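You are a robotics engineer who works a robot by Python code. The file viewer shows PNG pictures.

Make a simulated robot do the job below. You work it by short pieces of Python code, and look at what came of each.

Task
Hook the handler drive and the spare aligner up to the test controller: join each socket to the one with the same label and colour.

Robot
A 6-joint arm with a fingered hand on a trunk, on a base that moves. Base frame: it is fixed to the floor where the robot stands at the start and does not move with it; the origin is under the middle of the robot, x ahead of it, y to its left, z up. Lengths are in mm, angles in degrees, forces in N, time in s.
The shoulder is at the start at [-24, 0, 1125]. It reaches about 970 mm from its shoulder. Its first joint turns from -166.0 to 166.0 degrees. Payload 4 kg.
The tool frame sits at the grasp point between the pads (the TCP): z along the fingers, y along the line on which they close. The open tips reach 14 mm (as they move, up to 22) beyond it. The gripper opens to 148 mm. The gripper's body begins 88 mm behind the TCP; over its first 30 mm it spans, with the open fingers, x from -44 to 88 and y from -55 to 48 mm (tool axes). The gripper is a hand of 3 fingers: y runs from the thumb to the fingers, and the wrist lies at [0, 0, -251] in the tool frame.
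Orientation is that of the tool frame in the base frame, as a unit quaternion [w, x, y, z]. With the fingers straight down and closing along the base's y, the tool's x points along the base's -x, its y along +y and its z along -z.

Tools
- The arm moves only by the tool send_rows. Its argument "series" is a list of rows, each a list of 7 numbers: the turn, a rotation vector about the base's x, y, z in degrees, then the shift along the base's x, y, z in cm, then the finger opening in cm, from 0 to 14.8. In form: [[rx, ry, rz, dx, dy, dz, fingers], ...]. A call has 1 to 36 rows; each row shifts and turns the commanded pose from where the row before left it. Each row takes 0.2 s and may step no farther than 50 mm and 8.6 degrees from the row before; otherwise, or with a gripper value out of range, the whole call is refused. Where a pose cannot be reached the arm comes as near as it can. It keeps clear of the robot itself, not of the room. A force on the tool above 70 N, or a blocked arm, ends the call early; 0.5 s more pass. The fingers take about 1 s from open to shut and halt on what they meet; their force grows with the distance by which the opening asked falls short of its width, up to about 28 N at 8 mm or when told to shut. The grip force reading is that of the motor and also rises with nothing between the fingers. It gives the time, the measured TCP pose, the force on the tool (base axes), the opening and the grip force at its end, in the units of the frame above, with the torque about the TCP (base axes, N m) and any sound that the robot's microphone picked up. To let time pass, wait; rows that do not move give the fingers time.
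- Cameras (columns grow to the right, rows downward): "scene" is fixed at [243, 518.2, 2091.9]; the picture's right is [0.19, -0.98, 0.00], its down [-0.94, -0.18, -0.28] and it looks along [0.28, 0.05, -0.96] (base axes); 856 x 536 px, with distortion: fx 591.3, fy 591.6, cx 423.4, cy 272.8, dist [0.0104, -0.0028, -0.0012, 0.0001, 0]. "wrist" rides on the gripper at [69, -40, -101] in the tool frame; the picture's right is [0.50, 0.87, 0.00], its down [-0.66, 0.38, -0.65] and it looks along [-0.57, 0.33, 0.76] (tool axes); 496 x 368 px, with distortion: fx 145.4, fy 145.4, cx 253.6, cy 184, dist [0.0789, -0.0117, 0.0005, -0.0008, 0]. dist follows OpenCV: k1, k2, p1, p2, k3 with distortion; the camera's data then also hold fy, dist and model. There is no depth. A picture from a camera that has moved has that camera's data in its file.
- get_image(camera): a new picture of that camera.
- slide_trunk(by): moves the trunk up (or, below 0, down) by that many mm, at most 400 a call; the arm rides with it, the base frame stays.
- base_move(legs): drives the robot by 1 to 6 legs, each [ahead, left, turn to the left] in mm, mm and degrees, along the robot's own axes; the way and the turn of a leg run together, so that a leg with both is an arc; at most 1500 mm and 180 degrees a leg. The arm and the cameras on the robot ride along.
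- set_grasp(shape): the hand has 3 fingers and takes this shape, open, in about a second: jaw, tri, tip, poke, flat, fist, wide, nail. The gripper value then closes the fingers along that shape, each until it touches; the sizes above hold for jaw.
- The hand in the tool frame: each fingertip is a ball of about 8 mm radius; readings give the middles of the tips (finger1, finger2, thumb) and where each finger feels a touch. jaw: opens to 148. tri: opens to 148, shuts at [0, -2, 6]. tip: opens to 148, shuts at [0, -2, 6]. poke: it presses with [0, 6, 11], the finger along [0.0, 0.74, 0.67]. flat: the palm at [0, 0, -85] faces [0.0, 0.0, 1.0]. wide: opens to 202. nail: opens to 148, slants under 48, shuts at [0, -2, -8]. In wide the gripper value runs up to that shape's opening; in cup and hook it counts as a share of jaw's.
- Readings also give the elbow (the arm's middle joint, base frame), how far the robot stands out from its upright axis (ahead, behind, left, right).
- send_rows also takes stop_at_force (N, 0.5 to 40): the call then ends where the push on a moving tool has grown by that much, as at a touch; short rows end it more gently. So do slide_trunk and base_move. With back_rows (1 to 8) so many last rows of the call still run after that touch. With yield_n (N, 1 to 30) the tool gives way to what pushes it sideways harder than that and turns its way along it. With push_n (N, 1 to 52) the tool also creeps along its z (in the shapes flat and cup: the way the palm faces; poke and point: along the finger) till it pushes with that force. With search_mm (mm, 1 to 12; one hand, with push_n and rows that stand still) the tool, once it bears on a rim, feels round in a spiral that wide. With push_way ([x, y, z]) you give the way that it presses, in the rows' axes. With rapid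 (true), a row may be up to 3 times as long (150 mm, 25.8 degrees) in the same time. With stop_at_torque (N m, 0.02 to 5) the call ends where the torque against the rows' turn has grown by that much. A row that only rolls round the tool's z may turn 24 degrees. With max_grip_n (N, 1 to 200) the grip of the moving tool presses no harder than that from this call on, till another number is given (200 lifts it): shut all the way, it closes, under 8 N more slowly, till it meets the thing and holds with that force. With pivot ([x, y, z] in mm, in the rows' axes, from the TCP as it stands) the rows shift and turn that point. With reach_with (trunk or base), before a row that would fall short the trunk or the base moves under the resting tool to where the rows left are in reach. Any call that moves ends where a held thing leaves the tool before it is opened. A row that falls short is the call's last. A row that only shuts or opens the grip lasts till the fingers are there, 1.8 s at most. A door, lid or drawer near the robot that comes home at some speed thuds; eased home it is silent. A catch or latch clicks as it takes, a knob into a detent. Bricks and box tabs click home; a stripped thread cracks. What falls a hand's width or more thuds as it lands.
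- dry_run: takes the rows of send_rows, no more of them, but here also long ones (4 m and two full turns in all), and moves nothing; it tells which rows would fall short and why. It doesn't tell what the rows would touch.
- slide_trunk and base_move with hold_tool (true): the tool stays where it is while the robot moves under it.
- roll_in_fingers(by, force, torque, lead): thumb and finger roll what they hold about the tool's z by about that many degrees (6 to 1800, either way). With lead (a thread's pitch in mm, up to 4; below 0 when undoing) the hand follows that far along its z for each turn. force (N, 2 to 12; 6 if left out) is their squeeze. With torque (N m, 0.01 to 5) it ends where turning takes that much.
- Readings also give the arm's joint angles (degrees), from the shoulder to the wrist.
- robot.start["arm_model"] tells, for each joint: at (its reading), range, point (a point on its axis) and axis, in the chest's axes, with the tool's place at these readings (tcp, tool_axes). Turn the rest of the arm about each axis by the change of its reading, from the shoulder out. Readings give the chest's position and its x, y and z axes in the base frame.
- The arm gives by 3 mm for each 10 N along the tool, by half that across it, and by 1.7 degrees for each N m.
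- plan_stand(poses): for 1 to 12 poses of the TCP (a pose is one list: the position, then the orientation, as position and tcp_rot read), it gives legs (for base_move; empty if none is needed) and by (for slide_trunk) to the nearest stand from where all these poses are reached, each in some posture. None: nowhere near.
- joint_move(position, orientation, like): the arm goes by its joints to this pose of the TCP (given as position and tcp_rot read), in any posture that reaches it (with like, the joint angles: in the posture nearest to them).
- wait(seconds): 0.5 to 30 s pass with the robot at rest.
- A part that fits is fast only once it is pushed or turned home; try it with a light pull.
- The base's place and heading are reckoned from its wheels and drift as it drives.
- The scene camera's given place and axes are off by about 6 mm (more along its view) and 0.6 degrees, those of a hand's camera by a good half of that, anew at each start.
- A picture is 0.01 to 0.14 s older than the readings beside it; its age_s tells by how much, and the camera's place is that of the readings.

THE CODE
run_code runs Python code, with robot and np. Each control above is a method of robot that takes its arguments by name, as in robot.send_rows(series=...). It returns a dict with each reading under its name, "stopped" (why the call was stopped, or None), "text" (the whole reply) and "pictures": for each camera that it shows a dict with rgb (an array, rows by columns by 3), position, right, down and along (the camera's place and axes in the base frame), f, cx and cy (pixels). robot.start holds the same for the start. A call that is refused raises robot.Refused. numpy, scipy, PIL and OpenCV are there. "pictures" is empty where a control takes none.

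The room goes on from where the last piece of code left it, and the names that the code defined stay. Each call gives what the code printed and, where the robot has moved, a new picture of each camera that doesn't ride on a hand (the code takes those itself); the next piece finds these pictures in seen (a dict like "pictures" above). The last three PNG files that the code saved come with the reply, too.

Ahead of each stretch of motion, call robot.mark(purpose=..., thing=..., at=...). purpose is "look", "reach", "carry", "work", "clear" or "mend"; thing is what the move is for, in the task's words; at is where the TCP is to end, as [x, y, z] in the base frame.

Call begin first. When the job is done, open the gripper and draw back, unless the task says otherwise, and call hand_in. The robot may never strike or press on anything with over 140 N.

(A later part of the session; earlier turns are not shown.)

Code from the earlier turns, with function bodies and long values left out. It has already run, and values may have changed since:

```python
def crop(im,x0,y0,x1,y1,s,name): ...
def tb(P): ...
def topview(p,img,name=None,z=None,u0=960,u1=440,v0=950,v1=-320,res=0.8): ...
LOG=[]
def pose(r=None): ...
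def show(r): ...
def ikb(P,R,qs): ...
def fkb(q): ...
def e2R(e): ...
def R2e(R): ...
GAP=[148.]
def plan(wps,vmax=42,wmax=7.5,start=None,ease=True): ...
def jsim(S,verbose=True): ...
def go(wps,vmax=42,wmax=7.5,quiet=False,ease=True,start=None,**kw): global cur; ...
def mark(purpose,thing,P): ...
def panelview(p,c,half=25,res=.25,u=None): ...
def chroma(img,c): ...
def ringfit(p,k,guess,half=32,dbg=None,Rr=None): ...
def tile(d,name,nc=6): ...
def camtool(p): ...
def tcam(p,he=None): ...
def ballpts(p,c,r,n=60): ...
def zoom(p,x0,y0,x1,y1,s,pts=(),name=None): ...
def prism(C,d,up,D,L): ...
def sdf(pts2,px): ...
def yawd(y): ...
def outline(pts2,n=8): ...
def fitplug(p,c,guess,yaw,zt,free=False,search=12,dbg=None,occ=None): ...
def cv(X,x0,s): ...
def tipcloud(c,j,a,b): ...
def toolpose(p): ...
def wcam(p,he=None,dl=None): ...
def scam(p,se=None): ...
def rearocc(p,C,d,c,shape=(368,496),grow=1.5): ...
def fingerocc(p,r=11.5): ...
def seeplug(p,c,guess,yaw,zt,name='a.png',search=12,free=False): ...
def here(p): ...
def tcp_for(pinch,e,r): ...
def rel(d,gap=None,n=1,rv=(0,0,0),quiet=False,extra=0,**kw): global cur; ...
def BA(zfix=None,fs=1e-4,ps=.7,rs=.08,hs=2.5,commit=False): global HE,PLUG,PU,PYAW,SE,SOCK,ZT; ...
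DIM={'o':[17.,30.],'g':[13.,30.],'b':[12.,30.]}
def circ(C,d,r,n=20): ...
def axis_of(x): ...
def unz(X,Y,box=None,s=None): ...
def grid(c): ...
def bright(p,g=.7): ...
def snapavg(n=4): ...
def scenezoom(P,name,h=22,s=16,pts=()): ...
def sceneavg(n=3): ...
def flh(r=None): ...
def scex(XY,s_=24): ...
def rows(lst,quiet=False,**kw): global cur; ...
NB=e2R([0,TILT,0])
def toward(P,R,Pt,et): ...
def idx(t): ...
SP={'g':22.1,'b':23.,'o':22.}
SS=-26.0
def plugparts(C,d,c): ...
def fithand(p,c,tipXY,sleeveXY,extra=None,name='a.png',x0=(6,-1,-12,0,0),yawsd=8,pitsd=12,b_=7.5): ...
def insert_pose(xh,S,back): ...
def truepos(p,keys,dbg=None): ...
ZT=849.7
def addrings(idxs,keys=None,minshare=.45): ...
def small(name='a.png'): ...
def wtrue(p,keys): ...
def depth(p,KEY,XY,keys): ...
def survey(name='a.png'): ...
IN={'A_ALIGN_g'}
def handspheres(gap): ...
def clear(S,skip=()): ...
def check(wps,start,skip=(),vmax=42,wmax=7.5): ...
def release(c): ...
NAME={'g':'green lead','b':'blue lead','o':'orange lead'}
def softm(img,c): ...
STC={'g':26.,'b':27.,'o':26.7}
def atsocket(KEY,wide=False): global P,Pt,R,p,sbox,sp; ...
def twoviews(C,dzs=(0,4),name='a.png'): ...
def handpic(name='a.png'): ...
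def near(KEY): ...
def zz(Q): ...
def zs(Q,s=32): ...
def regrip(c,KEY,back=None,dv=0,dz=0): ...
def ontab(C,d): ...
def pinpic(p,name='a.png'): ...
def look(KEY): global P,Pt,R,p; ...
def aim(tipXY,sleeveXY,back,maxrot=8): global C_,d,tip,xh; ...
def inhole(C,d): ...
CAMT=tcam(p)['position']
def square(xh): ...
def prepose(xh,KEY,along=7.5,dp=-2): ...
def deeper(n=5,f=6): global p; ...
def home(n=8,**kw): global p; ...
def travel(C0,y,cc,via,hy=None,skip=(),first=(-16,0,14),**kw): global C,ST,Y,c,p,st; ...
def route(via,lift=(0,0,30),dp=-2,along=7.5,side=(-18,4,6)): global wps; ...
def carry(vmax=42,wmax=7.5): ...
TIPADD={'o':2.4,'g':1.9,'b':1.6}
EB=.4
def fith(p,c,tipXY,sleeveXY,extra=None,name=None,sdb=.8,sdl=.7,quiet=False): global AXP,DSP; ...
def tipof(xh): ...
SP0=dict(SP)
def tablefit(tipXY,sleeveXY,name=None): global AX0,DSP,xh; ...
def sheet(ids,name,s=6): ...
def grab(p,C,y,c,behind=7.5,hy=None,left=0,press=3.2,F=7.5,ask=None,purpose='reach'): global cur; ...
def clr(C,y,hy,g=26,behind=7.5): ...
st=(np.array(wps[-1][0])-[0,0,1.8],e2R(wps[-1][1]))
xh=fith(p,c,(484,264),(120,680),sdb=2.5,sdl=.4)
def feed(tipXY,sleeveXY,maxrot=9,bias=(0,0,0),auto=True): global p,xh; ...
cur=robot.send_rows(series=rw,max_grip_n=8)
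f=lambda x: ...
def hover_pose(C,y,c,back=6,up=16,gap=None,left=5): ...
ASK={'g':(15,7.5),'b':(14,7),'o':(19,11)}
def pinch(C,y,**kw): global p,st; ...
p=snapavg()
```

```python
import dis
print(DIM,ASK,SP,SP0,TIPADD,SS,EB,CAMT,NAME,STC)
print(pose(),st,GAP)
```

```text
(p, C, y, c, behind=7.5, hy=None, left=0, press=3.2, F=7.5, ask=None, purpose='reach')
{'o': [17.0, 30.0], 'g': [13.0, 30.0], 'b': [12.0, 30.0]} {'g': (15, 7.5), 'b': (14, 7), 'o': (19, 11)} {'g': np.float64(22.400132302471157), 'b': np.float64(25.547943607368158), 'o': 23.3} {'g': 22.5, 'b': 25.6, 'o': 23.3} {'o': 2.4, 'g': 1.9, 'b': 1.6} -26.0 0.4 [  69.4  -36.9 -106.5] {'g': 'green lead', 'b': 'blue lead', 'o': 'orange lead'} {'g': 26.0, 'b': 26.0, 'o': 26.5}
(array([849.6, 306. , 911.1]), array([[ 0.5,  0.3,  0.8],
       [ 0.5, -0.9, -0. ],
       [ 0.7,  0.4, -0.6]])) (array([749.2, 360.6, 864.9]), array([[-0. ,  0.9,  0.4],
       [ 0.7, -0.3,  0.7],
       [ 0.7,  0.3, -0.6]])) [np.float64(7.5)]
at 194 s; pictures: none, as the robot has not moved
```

```python
s=survey('a.png')
p=snapavg();crop(p['rgb'],0,0,496,368,2,'w.png')
C,Y=seeplug(p,'g',(847,319),27,ZT,name='b.png')
show(cur)
```

```text
plug [846.9 321.6 856.2] 24.3 [] 0.056
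t 194.3 P [849.6 306.  911.1] F [ 0.3 -0.5  0. ] T [0.01, 0.0, 0.0] gap 10.5 gf 4.8 stop stopped in row 3: the held thing left the tool; the commanded pose is now the measured one 
  tips [[7.0, 4.0, 3.6], [-7.3, 4.6, 3.9], [-0.6, -9.8, 3.8]] q [-3.5, 35.8, 0.0, 114.6, 9.1, -30.6, 55.3] {"joints allow a turn about the tool's z of": [110.0, -220.0], 'stopped in row 3': 'the held thing left the tool; the commanded pose is now the measured one'}
at 194 s; pictures: a.png, w.png, b.png
```

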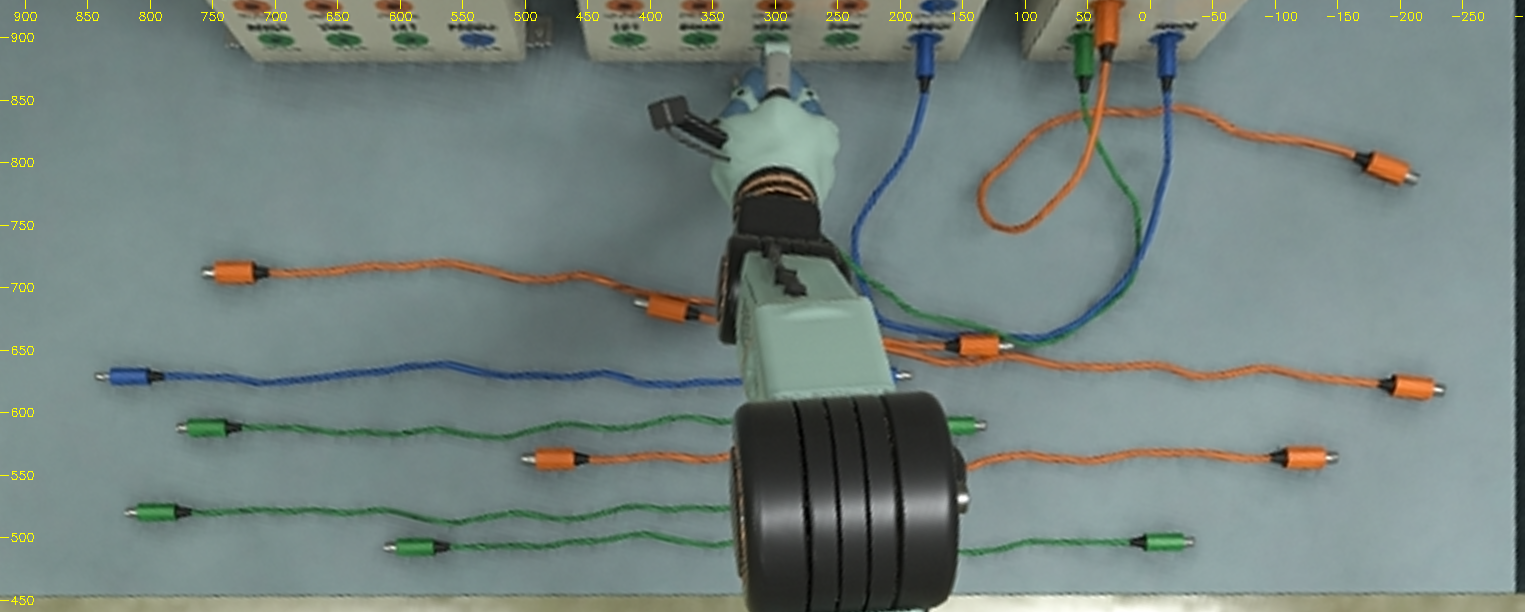

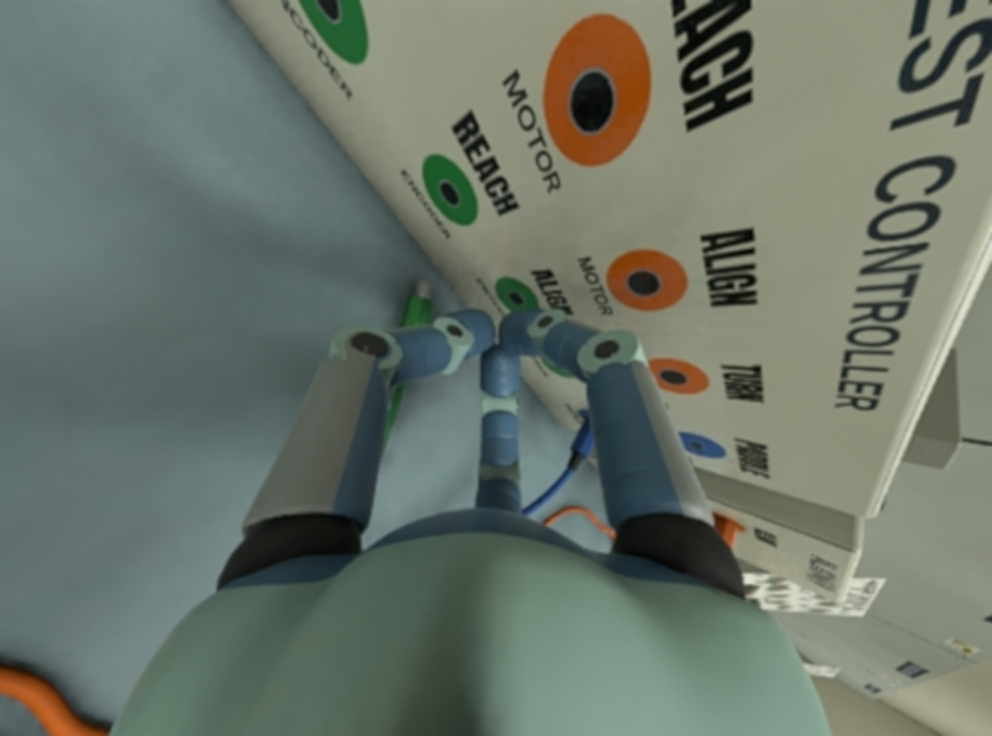

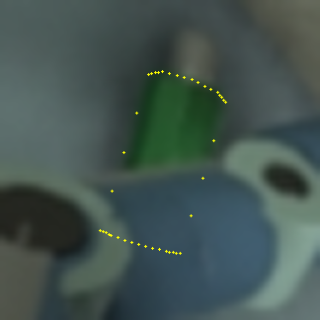

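```python
last=None
for i,q_ in enumerate(LOG):
    r_=q_['state'];P_,R_=pose(r_)
    key=(r_['time'])
    if key==last: continue
    last=key
    print(i,r_['time'],r_.get('shape'),P_.round(0),R2e(R_).round(0),r_['finger_gap'],r_['grasp_force'],r_.get('heard',''),'T' if r_.get('touch') else '')
```

```text
0 3.6 jaw [ 548.  408. 1270.] [150.  -0.   0.] 148.0 0.1  
1 6.7 jaw [775. 169. 985.] [ 0. 58. -0.] 148.0 0.1  
2 8.4 jaw [773. -10. 956.] [-30.  64.   0.] 82.1 3.2  
3 10.9 jaw [ 767. -210.  884.] [-90.  48.  -0.] 36.1 0.1  
5 12.0 jaw [ 761. -219.  880.] [-89.  53.   0.] 34.8 0.2  
6 13.3 jaw [ 759. -219.  873.] [-89.  53.   0.] 35.3 0.1  T
7 15.2 jaw [ 762. -210.  870.] [-89.  53.   0.] 29.1 0.1  T
8 16.4 jaw [ 761. -210.  872.] [-89.  53.  -0.] 18.6 8.1  T
9 17.1 jaw [ 761. -210.  872.] [-89.  53.  -0.] 15.8 13.9  T
10 17.9 jaw [ 761. -209.  894.] [-89.  53.   0.] 15.0 13.6  T
12 21.0 jaw [803.  27. 923.] [-14.  63.  -0.] 1.0 0.1  
13 23.5 jaw [801. -20. 892.] [48. 55.  3.] 30.6 0.1  
14 24.9 jaw [812.  -9. 873.] [52. 55.  3.] 30.7 0.0  T
15 27.0 jaw [813.  -7. 871.] [55. 55.  2.] 18.0 0.0  T
16 27.9 jaw [813.  -7. 868.] [55. 55.  2.] 14.5 8.8  T
17 30.4 jaw [815.  57. 915.] [-6. 60.  0.] 13.8 5.5  T
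18 31.7 jaw [842.  64. 911.] [-5. 64. -0.] 11.7 2.5  T
19 33.0 jaw [853.  65. 913.] [-5. 64. -0.] 10.7 0.0  
20 35.1 jaw [850.  36. 884.] [46. 58.  3.] 28.6 0.1  
21 36.9 jaw [853.  43. 871.] [48. 58.  3.] 29.3 0.0  T
22 39.8 jaw [855.  42. 869.] [48. 53.  3.] 23.3 2.9  T
23 41.9 jaw [843.  62. 909.] [ 1. 58.  0.] 19.1 3.3  T
24 43.9 jaw [856.  63. 908.] [-1. 60. -0.] 6.1 0.1  
25 46.1 jaw [847.  34. 884.] [48. 53.  3.] 26.8 0.1  
26 48.3 jaw [852.  37. 870.] [49. 53.  2.] 14.3 0.0  
27 49.4 jaw [852.  37. 870.] [49. 53.  3.] 11.3 9.1  T
28 51.6 jaw [852.  38. 870.] [49. 53.  3.] 19.4 3.8  T
29 53.8 jaw [845.  63. 910.] [-1. 55. -0.] 16.2 3.6  T
30 55.1 jaw [854.  61. 906.] [-1. 55. -0.] 13.6 5.2  
31 57.2 jaw [853.  46. 885.] [46. 53.  3.] 25.3 0.1  
32 59.1 jaw [860.  50. 869.] [47. 53.  2.] 15.6 4.4  T
33 60.0 jaw [860.  50. 867.] [47. 53.  2.] 14.8 2.1  T
34 62.3 jaw [844.  64. 906.] [-8. 54.  0.] 14.3 7.1  T
35 63.0 jaw [849.  66. 912.] [-8. 54.  0.] 14.3 7.4  T
36 63.5 jaw [853.  67. 911.] [-8. 54.  0.] 14.4 7.5  T
37 64.2 jaw [854.  67. 912.] [-8. 54. -0.] 14.8 7.3  T
38 65.2 jaw [857.  68. 913.] [-8. 54.  0.] 13.9 7.4  T
39 66.0 jaw [857.  67. 912.] [-8. 54. -0.] 14.5 10.7  T
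40 67.7 jaw [840.  66. 904.] [-0. 54. -0.] 22.5 0.0  
41 68.7 jaw [841.  64. 903.] [-0. 54. -0.] 10.0 6.7  T
42 70.5 jaw [847.  63. 906.] [-0. 54. -0.] 10.5 11.3 snap T
43 75.4 jaw [787. 178. 885.] [-85.  53.   3.] 26.2 0.1  
44 77.5 jaw [791. 178. 868.] [-86.  53.   3.] 14.2 6.4  T
45 81.2 jaw [842.   3. 909.] [-1. 51. -0.] 14.3 3.2  T
48 86.1 jaw [833. -19. 890.] [-50.  53.   2.] 26.6 0.0  
49 88.0 jaw [834. -20. 869.] [-50.  53.   3.] 13.8 5.2  T
50 90.4 jaw [837.   2. 909.] [-0. 56. -0.] 13.1 6.7  T
51 91.3 jaw [844.  -0. 907.] [ 1. 61.  0.] 13.1 6.2  T
52 92.6 jaw [843.   2. 908.] [ 1. 61.  0.] 12.6 7.5  T
53 93.5 jaw [846.   4. 911.] [ 1. 61.  0.] 12.7 6.5  T
54 95.0 jaw [849.   4. 910.] [ 1. 61.  0.] 12.6 8.3  T
55 96.0 jaw [853.   4. 911.] [ 1. 61.  0.] 12.8 9.9  T
56 97.3 jaw [858.   4. 911.] [ 1. 61.  0.] 13.6 13.8  T
57 99.9 jaw [839.   0. 901.] [ 0. 54.  0.] 11.5 5.5  T
58 102.0 jaw [849.  -3. 904.] [ 0. 54.  0.] 11.5 12.4 snap T
60 106.8 jaw [824. 411. 889.] [82. 53.  2.] 30.8 0.1  
61 108.9 jaw [828. 415. 867.] [83. 53.  3.] 18.9 1.4  T
62 109.8 jaw [828. 415. 867.] [83. 53.  3.] 18.6 7.3  T
63 113.7 jaw [843.  62. 971.] [-8. 53. -0.] 17.6 3.0  T
64 114.6 jaw [845.  63. 975.] [-4. 53. -0.] 16.3 3.7  T
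65 116.1 jaw [855.  63. 974.] [-4. 53. -0.] 15.8 2.8  T
66 117.6 jaw [855.  65. 975.] [-4. 53. -0.] 15.3 3.0  T
67 118.2 jaw [857.  66. 977.] [-4. 54. -0.] 15.4 2.4  T
68 120.2 jaw [860.  64. 974.] [ 0. 62.  0.] 14.1 12.2  T
69 121.6 jaw [861.  64. 975.] [ 0. 62.  0.] 13.6 8.7  T
70 122.6 jaw [866.  65. 975.] [ 0. 62.  0.] 13.3 9.8  T
71 126.1 jaw [841.  63. 966.] [ 0. 54. -0.] 11.2 4.9  T
72 128.1 jaw [849.  63. 968.] [ 0. 54. -0.] 12.4 5.0 snap T
73 132.8 jaw [782. 520. 887.] [87. 53.  3.] 26.9 0.1  
74 135.4 jaw [782. 526. 867.] [88. 53.  3.] 15.2 9.7  T
75 136.9 jaw [808. 437. 948.] [74. 54.  2.] 10.0 0.0  
77 138.5 jaw [858. 462. 886.] [42. 52.  4.] 21.5 0.1  
78 140.3 jaw [862. 468. 867.] [43. 52.  4.] 16.9 8.1  T
79 142.5 jaw [841. 442. 866.] [60. 52.  5.] 16.2 6.2  T
80 144.2 jaw [824. 333. 926.] [38. 54.  2.] 12.2 4.7  
82 145.5 jaw [847. 355. 887.] [38. 52.  5.] 26.4 0.2  
83 149.8 jaw [826. 183. 866.] [ 0. 52.  4.] 13.9 7.9  T
84 151.3 jaw [847. 191. 916.] [ 1. 54. -0.] 11.8 3.3  T
85 153.0 jaw [852. 187. 910.] [-0. 51. -0.] 9.4 0.1  
87 154.7 jaw [847. 197. 887.] [-33.  52.   4.] 25.5 0.1  
88 158.9 jaw [836. 191. 869.] [ 6. 53.  4.] 9.6 8.9  T
89 160.1 jaw [836. 188. 880.] [ 6. 52.  4.] 0.1 4.7  
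90 161.0 jaw [834. 189. 886.] [ 6. 52.  4.] 0.1 8.8  
91 162.3 jaw [836. 196. 886.] [-20.  52.   5.] 25.5 0.1  
92 167.4 jaw [835. 188. 868.] [ 3. 52.  4.] 12.8 7.6  T
93 168.9 jaw [843. 191. 917.] [ 3. 51. -0.] 14.6 3.7  T
94 170.2 jaw [850. 188. 911.] [ 3. 51. -1.] 15.2 3.8  T
95 171.4 jaw [855. 188. 911.] [ 3. 51. -0.] 11.7 9.9  T
96 172.2 jaw [858. 188. 913.] [ 3. 51. -1.] 11.0 9.0  T
97 173.1 jaw [863. 186. 914.] [ 3. 51. -1.] 11.1 8.6  T
98 175.3 jaw [837. 185. 903.] [ 0. 54.  0.] 22.5 0.1  
99 179.3 jaw [840. 188. 905.] [ 0. 54.  0.] 3.8 5.1  T
100 181.1 jaw [835. 186. 899.] [ 0. 61. -0.] 21.4 0.1  
101 184.7 jaw [846. 186. 903.] [ 0. 61. -0.] 6.9 11.9 snap T
103 188.7 jaw [743. 361. 890.] [53. 52.  5.] 26.5 0.0  
104 190.5 jaw [746. 360. 866.] [54. 52.  5.] 16.2 6.3  T
105 193.2 jaw [846. 310. 915.] [-2. 52.  0.] 15.3 3.9  T
106 194.3 jaw [850. 306. 911.] [-2. 52.  0.] 10.5 4.8
at 194 s; pictures: none, as the robot has not moved
```

```python
for i in [32,33,34,35,37,38,49,50,52,54,83,84,92,93,94,104,105]:
    r_=LOG[i]['state'];P_,R_=pose(r_)
    T=[NB@np.array(t) for t in r_['fingertips']]
    print(i,r_['time'],'gap',r_['finger_gap'],'gf',r_['grasp_force'],'F',tb(r_['contact_force']),'\n   tips',*T,'sep',np.linalg.norm(T[1]-T[2]).round(1),'h',[(P_+R_@np.array(t))[2].round(1)-ZT for t in r_['fingertips']][1:],'\n   touch-tip',[None if t is None else (NB@np.array(t)-T[j]) for j,t in enumerate(r_.get('touch',[]))])
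```

```text
32 59.1 gap 15.6 gf 4.4 F [0.8 0.2 0.3] 
   tips [ 9.3 -0.3  5.4] [  0.6 -14.4  -7.7] [ 0.1 12.4 -8.6] sep 26.8 h [np.float64(11.236203964869333), np.float64(11.336203964869355)] 
   touch-tip [None, array([-1. ,  7.1, -1.2]), array([ 0.5, -5.4,  0.2])]
33 60.0 gap 14.8 gf 2.1 F [-0.   1.1  7.5] 
   tips [10.1 -0.1  7.1] [  1.2 -14.8  -6.9] [-0.2 11.1 -8.5] sep 26.0 h [np.float64(9.736203964869333), np.float64(9.236203964869333)] 
   touch-tip [None, array([-0.9,  2. , -5. ]), array([ 2.9, -2.6, -6.1])]
34 62.3 gap 14.3 gf 7.1 F [-0.3 -0.3  0.6] 
   tips [3.3 0.2 3.7] [  0.8 -13.5  -7.5] [-0.2 11.1 -8.5] sep 24.6 h [np.float64(49.336203964869355), np.float64(48.43620396486938)] 
   touch-tip [array([ 4.5, -2.9, -7.8]), array([-0.8,  4.3, -1.2]), array([ 1.1, -5.7, -0.2])]
35 63.0 gap 14.3 gf 7.4 F [0.  0.8 1. ] 
   tips [3.3 0.2 3.7] [ -0.1 -13.1  -8.5] [-0.2 11.1 -8.5] sep 24.2 h [np.float64(53.336203964869355), np.float64(53.43620396486938)] 
   touch-tip [array([ 4.4, -2.6, -7.9]), array([-0.3,  4.3,  0.1]), array([ 1.7, -5.6,  0.3])]
37 64.2 gap 14.8 gf 7.3 F [-5.5 -0.2  0.3] 
   tips [ 4.4 -0.1  3.5] [  0.5 -13.1  -9.3] [-0.4 12.5 -8.6] sep 25.7 h [np.float64(53.13620396486931), np.float64(53.73620396486933)] 
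   touch-tip [array([ 2.5,  0.8, -7.6]), array([-1.2,  5.7,  1. ]), array([ 1. , -6.5, -0.5])]
38 65.2 gap 13.9 gf 7.4 F [-8.5  1.1  1. ] 
   tips [4.3 0.5 3.1] [  0.5 -13.1  -9.3] [-0.4 12.5 -8.6] sep 25.7 h [np.float64(53.836203964869355), np.float64(54.63620396486931)] 
   touch-tip [array([ 3.8,  0.7, -7. ]), array([-0.6,  4.3, -0. ]), array([ 0. , -6.5, -0.8])]
49 88.0 gap 13.8 gf 5.2 F [-0.3  0.   0.4] 
   tips [8.2 0.1 6.1] [  0.1 -13.5  -7.2] [ 0.1 11.4 -7.7] sep 24.8 h [np.float64(11.63620396486931), np.float64(12.236203964869333)] 
   touch-tip [array([ 0.3, -0.7, -6.6]), array([ 0.9,  5. , -0.6]), array([ 0.8, -5.7,  0.1])]
50 90.4 gap 13.1 gf 6.7 F [ 1.   0.2 -0.9] 
   tips [7.  0.5 5.1] [  0.7 -12.9  -8.2] [ 0.1 11.4 -7.7] sep 24.2 h [np.float64(50.836203964869355), np.float64(51.23620396486933)] 
   touch-tip [array([-1.7, -0.9, -7. ]), array([-0.4,  5.9, -0.8]), array([ 0.4, -6.1,  0.5])]
52 92.6 gap 12.6 gf 7.5 F [-1.8  0.3 -0.1] 
   tips [ 6.9 -0.6  3.8] [  0.7 -12.9  -8.2] [ 0.1 11.4 -7.7] sep 24.2 h [np.float64(49.93620396486938), np.float64(50.5362039648694)] 
   touch-tip [array([-1. , -0.5, -6.4]), array([0.3, 5.4, 0. ]), array([ 0.3, -5.8, -1.5])]
54 95.0 gap 12.6 gf 8.3 F [-5.7  0.1  0.4] 
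   tips [6.7 0.2 4.4] [  0.7 -12.9  -8.2] [ 0.7 11.1 -8.4] sep 24.0 h [np.float64(52.336203964869355), np.float64(52.23620396486933)] 
   touch-tip [array([ 0.1, -0.5, -7.7]), array([-0.2,  4.8, -0.4]), array([-0.7, -5.3,  0.3])]
83 149.8 gap 13.9 gf 7.9 F [0.3 1.4 2.5] 
   tips [5.3 0.  3.4] [  1.6 -12.   -7.3] [-0.1 12.2 -8.6] sep 24.3 h [np.float64(8.0362039648694), np.float64(8.63620396486931)] 
   touch-tip [array([ 5.4, -2.4, -7.8]), array([-0.2,  5.2, -0.7]), array([ 0.2, -4.2, -1.9])]
84 151.3 gap 11.8 gf 3.3 F [-0.6  0.3 -0.7] 
   tips [6.7 0.4 2.8] [  1.5 -13.   -7.1] [ 0.6 12.2 -9.4] sep 25.3 h [np.float64(59.0362039648694), np.float64(56.63620396486931)] 
   touch-tip [None, array([ 0.9,  6.6, -0.3]), array([ 0.4, -5.5, -0.1])]
92 167.4 gap 12.8 gf 7.6 F [-0.1  1.2  2.5] 
   tips [6.9 0.4 3.6] [  1.6 -13.2  -7.3] [ 0.4 11.2 -8. ] sep 24.5 h [np.float64(9.63620396486931), np.float64(10.63620396486931)] 
   touch-tip [array([ 2.3, -3.3, -7.1]), array([0.5, 5.9, 0.1]), array([ 1.5, -3.9, -3. ])]
93 168.9 gap 14.6 gf 3.7 F [-0.6  0.7  0.1] 
   tips [8.5 0.1 5.6] [  0.2 -12.2  -8.9] [-0.3 11.7 -8.4] sep 24.0 h [np.float64(58.836203964869355), np.float64(59.13620396486931)] 
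   touch-tip [None, array([0.6, 5.1, 0.6]), array([-0.3, -5.5, -0.6])]
94 170.2 gap 15.2 gf 3.8 F [-2.1 -0.1  0. ] 
   tips [8.5 0.1 5.6] [ -0.1 -13.8  -7.3] [-0.3 11.7 -8.4] sep 25.5 h [np.float64(54.23620396486933), np.float64(52.93620396486938)] 
   touch-tip [None, array([ 1.2,  6.9, -1.5]), array([ 0.3, -5.5, -0.3])]
104 190.5 gap 16.2 gf 6.3 F [-3.2  2.1  7.9] 
   tips [6.8 0.  6. ] [  2.2 -13.1  -7. ] [-0.3 12.  -8.4] sep 25.2 h [np.float64(8.63620396486931), np.float64(9.336203964869355)] 
   touch-tip [array([ 5.8, -3.2, -8.4]), array([-1.2,  4.7, -0.1]), array([ 1.4, -3.8, -4.6])]
105 193.2 gap 15.3 gf 3.9 F [-0.1  0.4  0.2] 
   tips [6.8 0.  6. ] [  1.1 -13.3  -6.8] [-0.3 12.  -8.4] sep 25.3 h [np.float64(58.13620396486931), np.float64(56.63620396486931)] 
   touch-tip [None, array([-0.7,  5.6, -2.4]), array([ 1. , -5.3, -1.1])]
at 194 s; pictures: none, as the robot has not moved
```

```python
c='g';KEY='C_ALIGN_g';ST=STC[c]
Ph,eh,gh=hover_pose(C,Y,c,up=18,left=3,back=5)
wps=[(Ph,eh,gh,.8)]
j,cl=check(wps,pose())
if cl['panel']>4:
    mark('mend',NAME[c],Ph);go(wps,max_grip_n=8)
    p=snapavg();C,Y=seeplug(p,c,C,Y,ZT,name='b.png');crop(p['rgb'],0,0,496,368,2,'w.png')
```

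```text
6 rows; joint step,err,min q5,q 13.0 0.0 31.0 [  7.  40. 111. -50. -37.  87.] {'panel': 12, 'table': 16, 'plugs': 59}
t 195.9 P [835.7 317.6 889. ] F [ 0.5 -1.3 -0.3] T [-0.02, 0.01, -0.01] gap 27.2 gf 0.1 stop None 
  tips [[18.5, 10.9, 5.8], [-19.2, 11.1, 5.6], [0.4, -22.2, 6.1]] q [7.1, 39.6, 0.0, 111.4, -50.2, -36.4, 87.1] {"joints allow a turn about the tool's z of": [80.0, -260.0]}
plug [847.  322.6 856.2] 30.0 [] 0.04
at 196 s; pictures: scene, b.png, w.png
```

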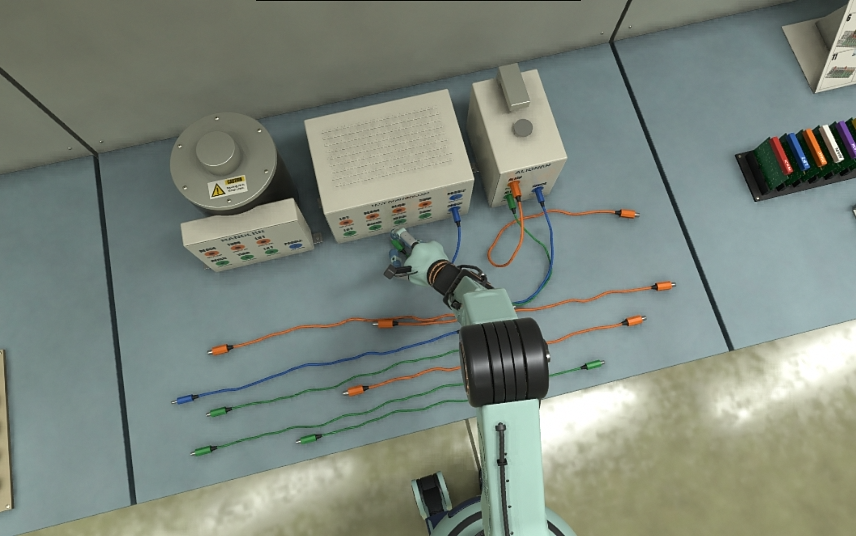

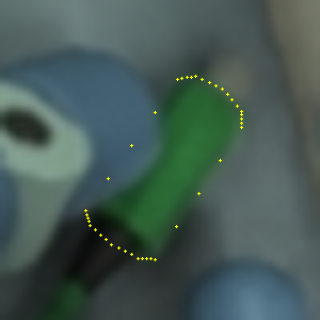

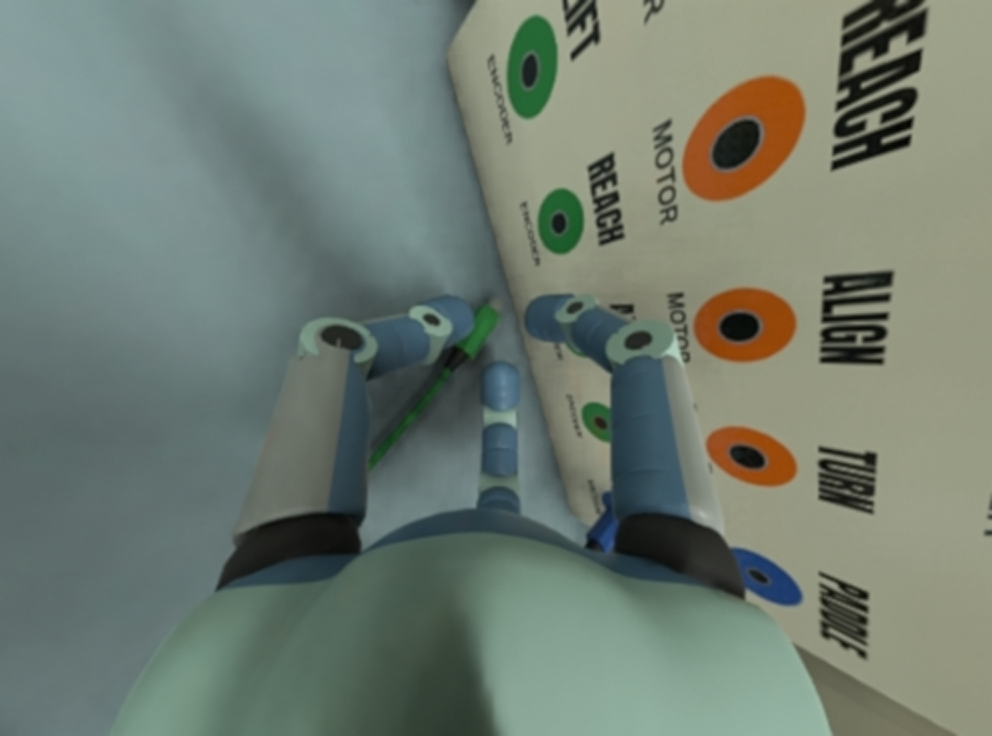

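```python
print(clr(C,28,28))
pinch(C,28,ask=15.5,purpose='mend')
```

```text
{'panel': 15, 'table': -3, 'plugs': 58}
t 197.7 P [841.3 319.9 867.8] F [-0.9  2.6  3.5] T [0.07, 0.05, 0.03] gap 15.8 gf 3.8 stop None 
  tips [[7.4, 4.3, 1.5], [-10.7, 9.2, 4.8], [-0.6, -13.7, 5.0]] q [8.0, 43.8, 0.0, 108.0, -54.6, -38.7, 88.1] {'touch': [[2.5, 5.4, 9.7], [-8.2, 3.8, 5.2], [-2.7, -10.8, 8.6]], "joints allow a turn about the tool's z of": [80.0, -260.0]}
tips flh [array([ 6.3, -0. ,  5.9]), array([  1. , -13.3,  -6.6]), array([-0.4, 11.6, -8.9])] touch [array([10.7, -3.4, -2. ]), array([ 1. , -7.4, -7.3]), array([  2.2,   8. , -11.4])]
at 198 s; pictures: scene, a.png
```

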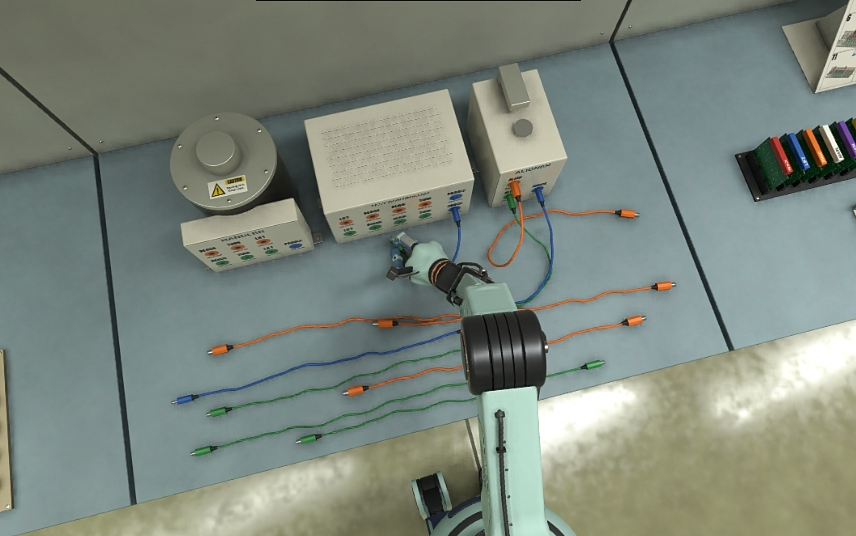

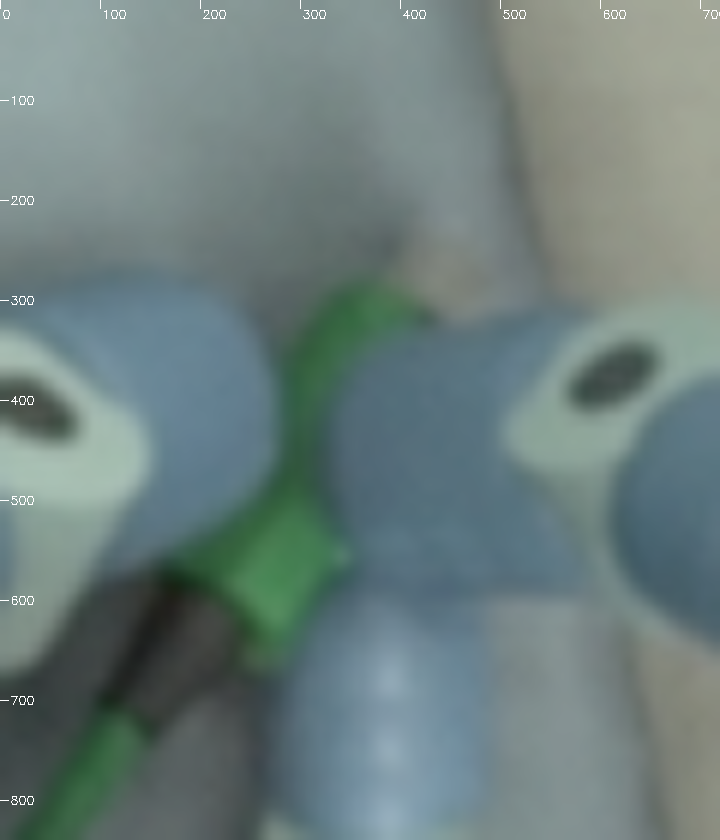

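```python
tablefit((445,278),(130,718),'b.png');GAP[0]=ASK[c][1]
Pi,ei=prepose(xh,KEY,7.5,-2);e0=R2e(st[1])
wps=[(st[0]+[-3,-3,18],(e0[0]-7,e0[1],3),GAP[0]),(Pi+[-5,2,-3],ei,GAP[0]),(Pi,ei,GAP[0],.6)]
print(st[0],Pi,ei);check(wps,st,skip=(KEY,))
```

```text
centre [  7.4  -1.3 -11. ] yaw,pitch [2.2 0.6] dSP 0.2 nose [ 30.1  -0.4 -10.7] axis at pinch [ -1.6 -11.1] from rear 7.9 res [-0.1  0.  -0.  -0.1 -0.5 -0.3  0.2  0.   0.1  0.2 -0. ]
[840.6 318.3 864.9] [846.6 310.9 915.8] [-2.2 54.4  0. ]
7 rows; joint step,err,min q5,q 17.0 0.0 34.0 [ -5.  36. 116.  11. -34.  55.] {'panel': 16, 'table': 1, 'plugs': 61}
at 198 s; pictures: b.png
```

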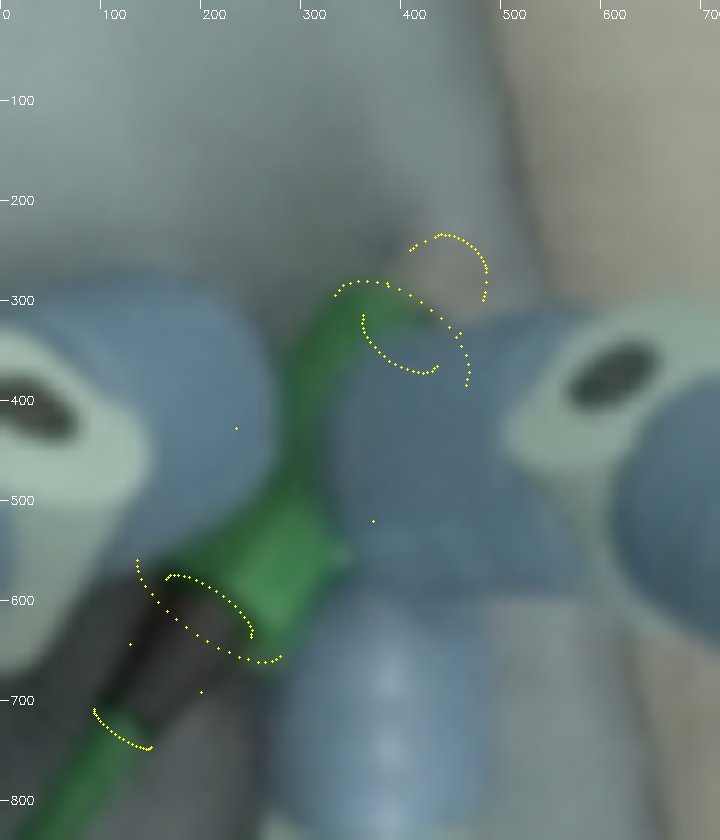

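```python
carry(42,8.4)
```

```text
t 199.7 P [846.2 311.4 918.1] F [-0.7 -0.3 -0.7] T [0.03, -0.01, 0.0] gap 15.8 gf 3.4 stop None 
  tips [[9.0, 5.0, 3.8], [-11.8, 9.0, 4.4], [-0.6, -13.7, 5.0]] q [-4.5, 35.5, 0.0, 116.1, 10.7, -33.8, 54.8] {'touch': [None, [-10.0, 3.4, 4.9], [-3.3, -9.2, 5.0]], "joints allow a turn about the tool's z of": [110.0, -220.0]}
tips flh [array([9.2, 0.2, 5.9]), array([  0.1, -13.7,  -7.2]), array([-0.4, 11.6, -8.9])] touch [None, array([-0.3, -7.9, -8.5]), array([-0.5,  6.3, -9. ])]
true [846.3 310.5 918.3] [-0.1 -1.2  0.3] ['C_ALIGN_g', 'C_TURN_g'] [ 0.4  0.  -0.5  0.1]
at 200 s; pictures: scene, a.png
```

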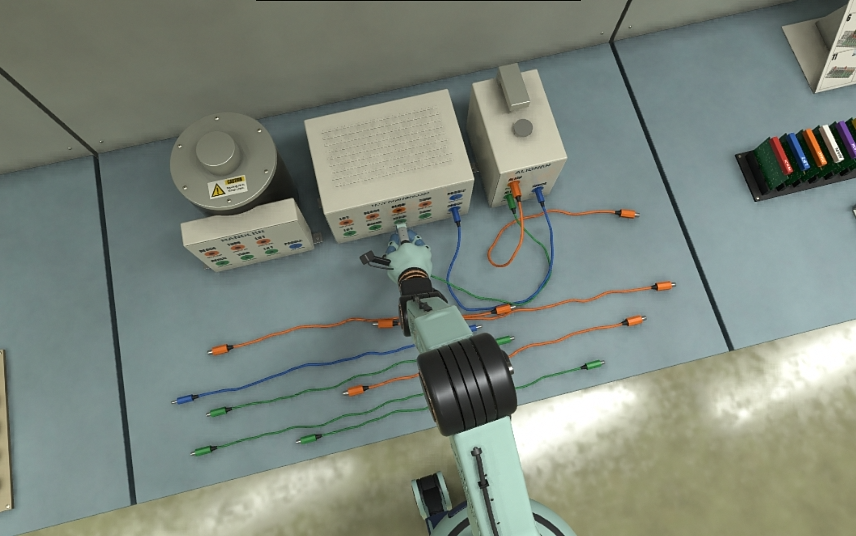

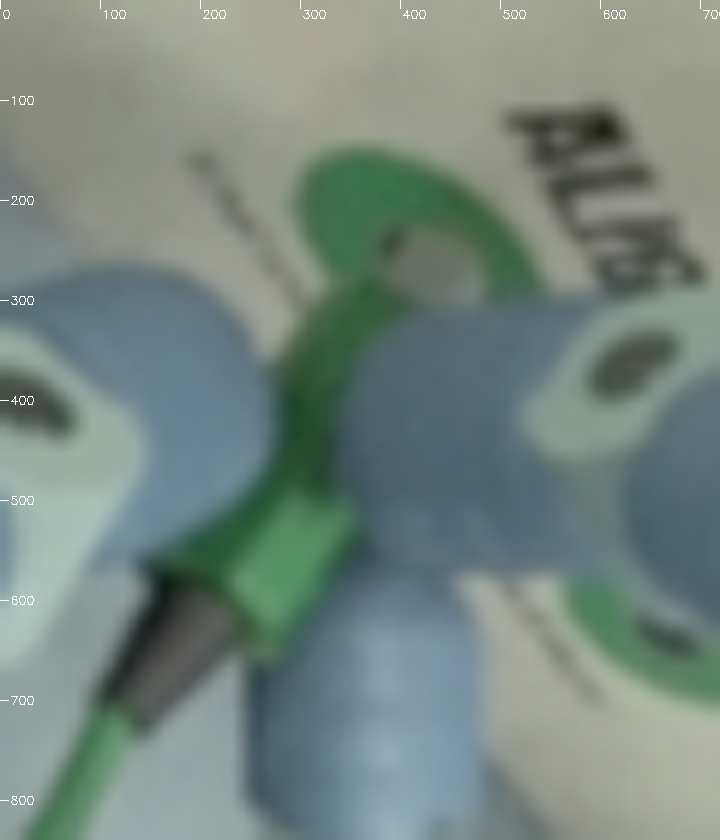

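```python
feed((436,272),(120,718))
```

```text
centre [  7.2  -0.9 -11.7] yaw,pitch [3.3 1.6] dSP 0.0 nose [ 29.9   0.4 -11.1] axis at pinch [ -1.3 -11.9] from rear 8.1 res [ 0.   0.1  0.1  0.   0.3 -0.2  0.3  0.1  0. ]
tip-S [-4.8  3.9  9.1] dir [1.0, 0.02, 0.05] move [ 3.2 -2.6 -7.2] [ 0.  0. -0.]
t 200.9 P [853.  307.  907.6] F [-2.6 -0.1  0.4] T [-0.02, 0.02, -0.03] gap 15.4 gf 3.6 stop None 
  tips [[9.8, 5.3, 3.7], [-11.5, 9.3, 6.0], [0.6, -14.4, 5.9]] q [-3.9, 37.2, 0.0, 114.6, 9.6, -33.9, 55.4] {'touch': [None, [-8.5, 1.9, 5.5], [-2.8, -9.0, 5.9]], "joints allow a turn about the tool's z of": [110.0, -220.0]}
tips flh [array([9.7, 0.3, 6.7]), array([  1.6, -13.8,  -7.9]), array([ 0.7, 12.8, -8.9])] touch [None, array([ 0.5, -5.9, -8.4]), array([ 0.5,  6.4, -9.1])]
at 201 s; pictures: scene, a.png
```

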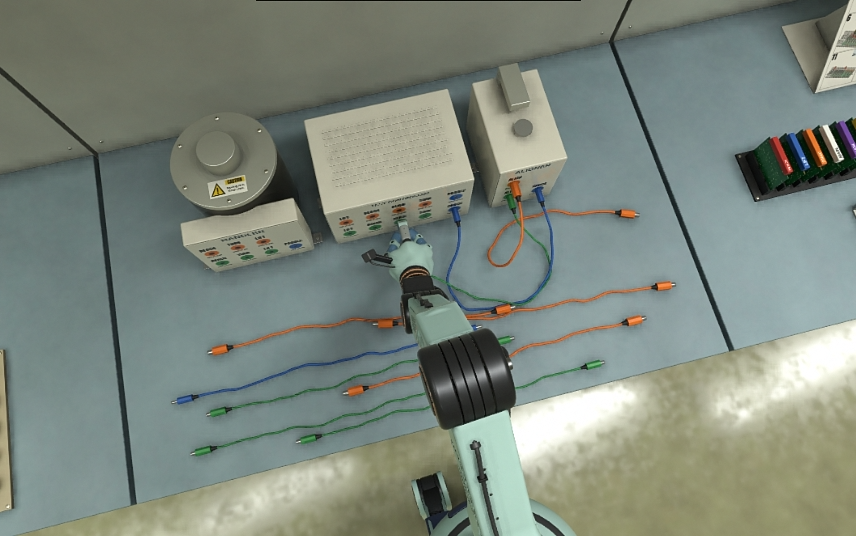

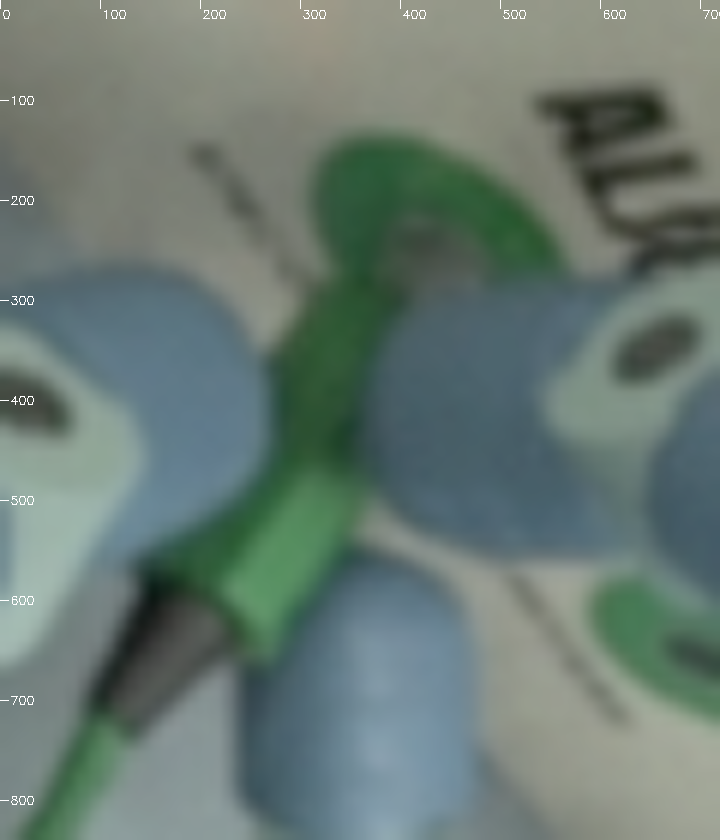

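```python
print(depth(p,KEY,(114,722),[KEY]))
rows([([1.6,0.2,0.3],GAP[0])]*3);p=handpic()
```

```text
(np.float64(9.8), array([ 0.5, -0.3]))
t 201.8 P [855.5 307.9 908.6] F [-4.7 -0.1  0.1] T [0.01, 0.0, -0.02] gap 15.6 gf 8.6 stop None 
  tips [[7.3, 4.2, 2.3], [-10.9, 9.7, 4.6], [0.7, -14.6, 4.9]] q [-3.9, 37.4, 0.0, 113.8, 9.9, -33.3, 55.1] {'touch': [[2.9, 3.8, 10.0], [-8.1, 4.7, 4.6], [-2.5, -8.3, 4.9]], "joints allow a turn about the tool's z of": [110.0, -220.0]}
tips flh [array([6.9, 0. , 5.3]), array([  0.9, -13.9,  -6.4]), array([-0.1, 13. , -8.3])] touch [array([10.6, -1.8, -2.5]), array([ 0.9, -8.1, -6.5]), array([ 0.1,  5.9, -8. ])]
at 202 s; pictures: scene, a.png
```

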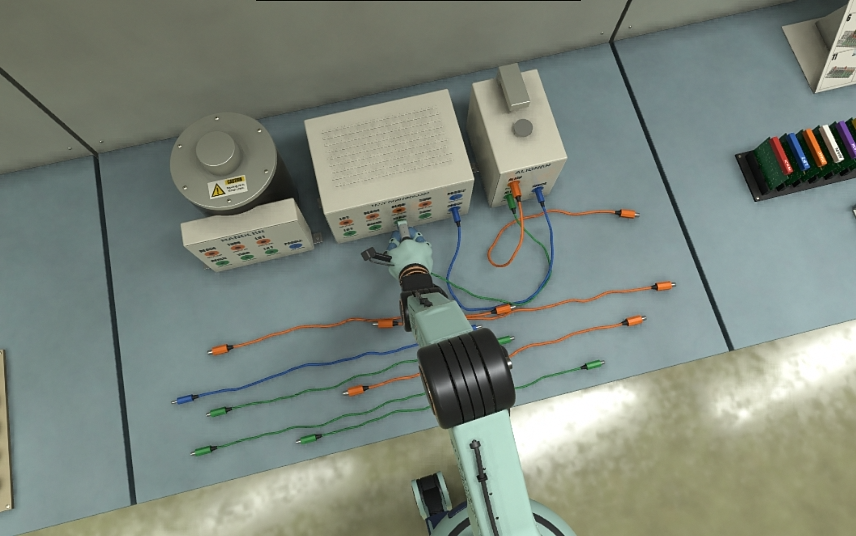

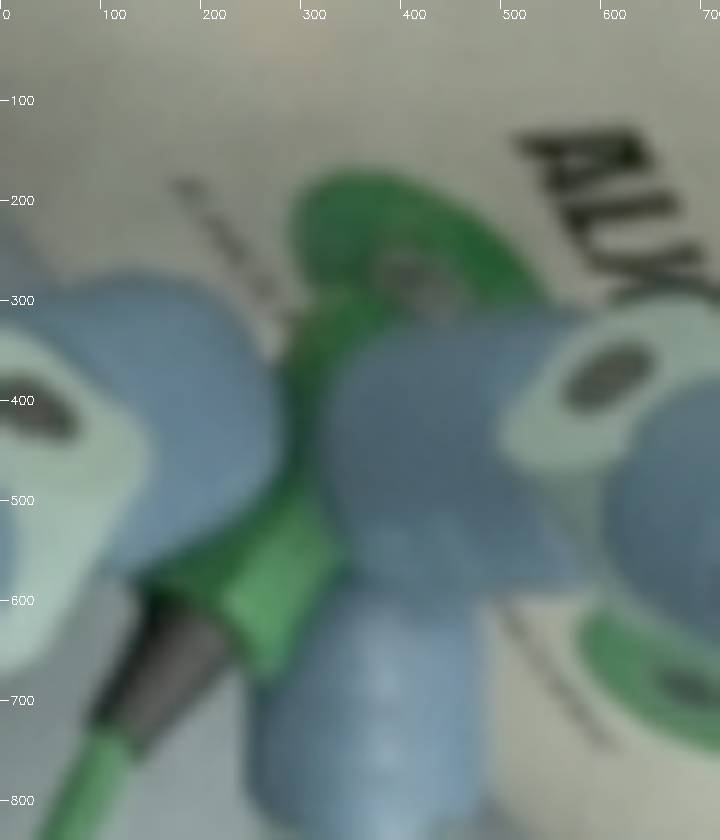

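```python
print(depth(p,KEY,(114,740),[KEY]))
print(truepos(p,[KEY,'C_TURN_g']))
```

```text
(np.float64(7.5), array([ 0.1, -0.1]))
(array([855.7, 306.6, 908.9]), array([-0.2, -0.8,  0.4]), ['C_ALIGN_g', 'C_TURN_g'], array([ 0.4, -0.2, -0.4,  0.3]))
at 202 s; pictures: none, as the robot has not moved
```

```python
rows([([1.6,0,0],GAP[0])]*2);p=handpic('b.png')
if not cur['stopped']:
    regrip(c,KEY);p=handpic()
```

```text
t 202.5 P [858.8 307.3 908.2] F [-4.8  0.5  2.4] T [-0.03, 0.03, 0.01] gap 14.9 gf 8.4 stop None 
  tips [[5.1, 3.0, 1.5], [-10.3, 8.5, 5.1], [-0.1, -12.3, 4.3]] q [-4.0, 37.7, 0.0, 113.1, 10.1, -32.9, 54.9] {'touch': [[1.3, 4.2, 9.7], [-9.0, 4.4, 4.8], [-3.4, -9.1, 5.2]], "joints allow a turn about the tool's z of": [110.0, -220.0]}
tips flh [array([ 4.8, -0. ,  3.8]), array([  1.3, -12.5,  -6.8]), array([-0.3, 10.6, -7.6])] touch [array([ 9.7, -3. , -3.3]), array([ 0.5, -8.3, -7.4]), array([-0.4,  6.2, -9.1])]
regrip [-18.8  -1.1  -5.7] [-0.1  0.4  2.1]
t 206.2 P [839.6 307.5 904.1] F [-2.2 -0.7  2.6] T [-0.04, 0.02, -0.05] gap 8.6 gf 6.7 stop None 
  tips [[6.0, 3.1, 3.3], [-8.0, 5.0, 5.0], [-0.4, -7.6, 3.1]] q [-3.2, 37.0, 0.0, 117.2, 5.7, -36.4, 57.5] {'mean force': [0.18, -0.33, 3.41], 'touch': [[2.3, 1.5, 7.4], [-4.9, 2.9, 10.9], [-2.0, -4.2, 5.6]], "joints allow a turn about the tool's z of": [110.0, -230.0]}
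tips flh [array([6.7, 0.3, 3.4]), array([ 1.3, -8.3, -6.5]), array([-0. ,  6.4, -5.2])] touch [array([ 7.6, -0.1, -2.3]), array([ 7. , -5. , -8.8]), array([ 2.2,  2.6, -6.4])]
at 206 s; pictures: scene, b.png, a.png
```

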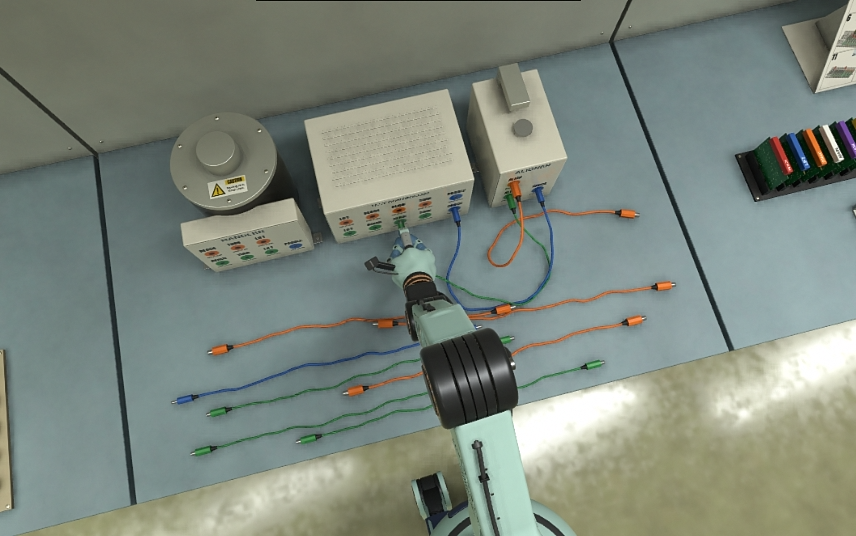

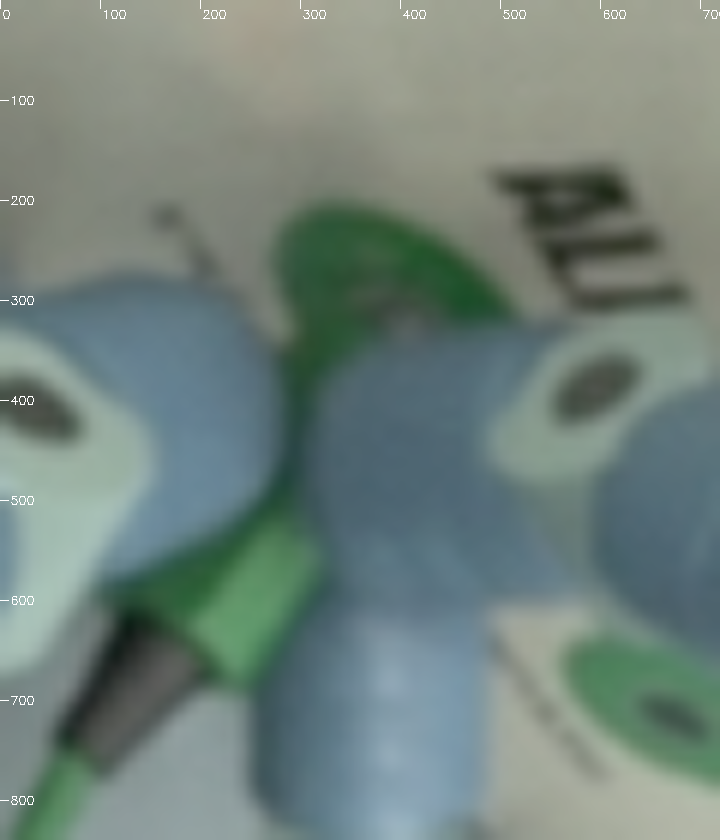

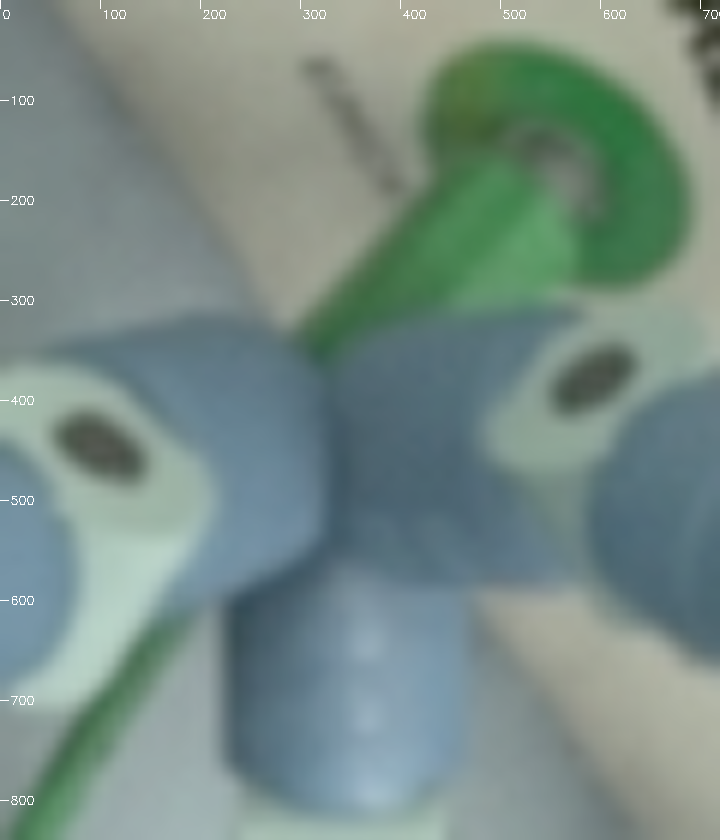

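```python
mark('work',NAME[c],SOCK[KEY]+[-35,0,4])
rows([([1.5,-.3,1.0],0),([2,0,.6],0)]+[([2,0,0],0)]*6,stop_at_force=21);ok=cur.get('heard')=='snap';p=handpic()
if ok: IN.add(KEY)
print(ok,len(IN))
```

```text
t 208.4 P [841.2 305.7 904.4] F [-7.5 -0.   4. ] T [0.0, 0.08, -0.05] gap 7.4 gf 5.1 stop stopped in row 8: the force on the tool changed by as much as was asked; the commanded pose now lies on the row's line, as far along as the tool got 
  tips [[5.7, 3.4, 3.7], [-8.7, 3.5, 4.4], [-0.5, -9.6, 3.9]] q [-3.0, 36.8, 0.0, 116.3, 5.4, -34.2, 57.4] {'touch': [[1.4, 0.5, 9.5], [-6.0, 2.3, 10.9], [-1.0, -5.7, 8.4]], "joints allow a turn about the tool's z of": [110.0, -230.0], 'stopped in row 8': "the force on the tool changed by as much as was asked; the commanded pose now lies on the row's line, as far along as the tool got"}
tips flh [array([ 6.9, -0.1,  3.1]), array([ 0. , -7.4, -7.3]), array([-0. ,  8.1, -6.5])] touch [array([ 8.5,  0.3, -4.5]), array([ 6.3, -5. , -9.8]), array([ 4.5,  4.4, -8. ])]
False 4
at 208 s; pictures: scene, a.png
```

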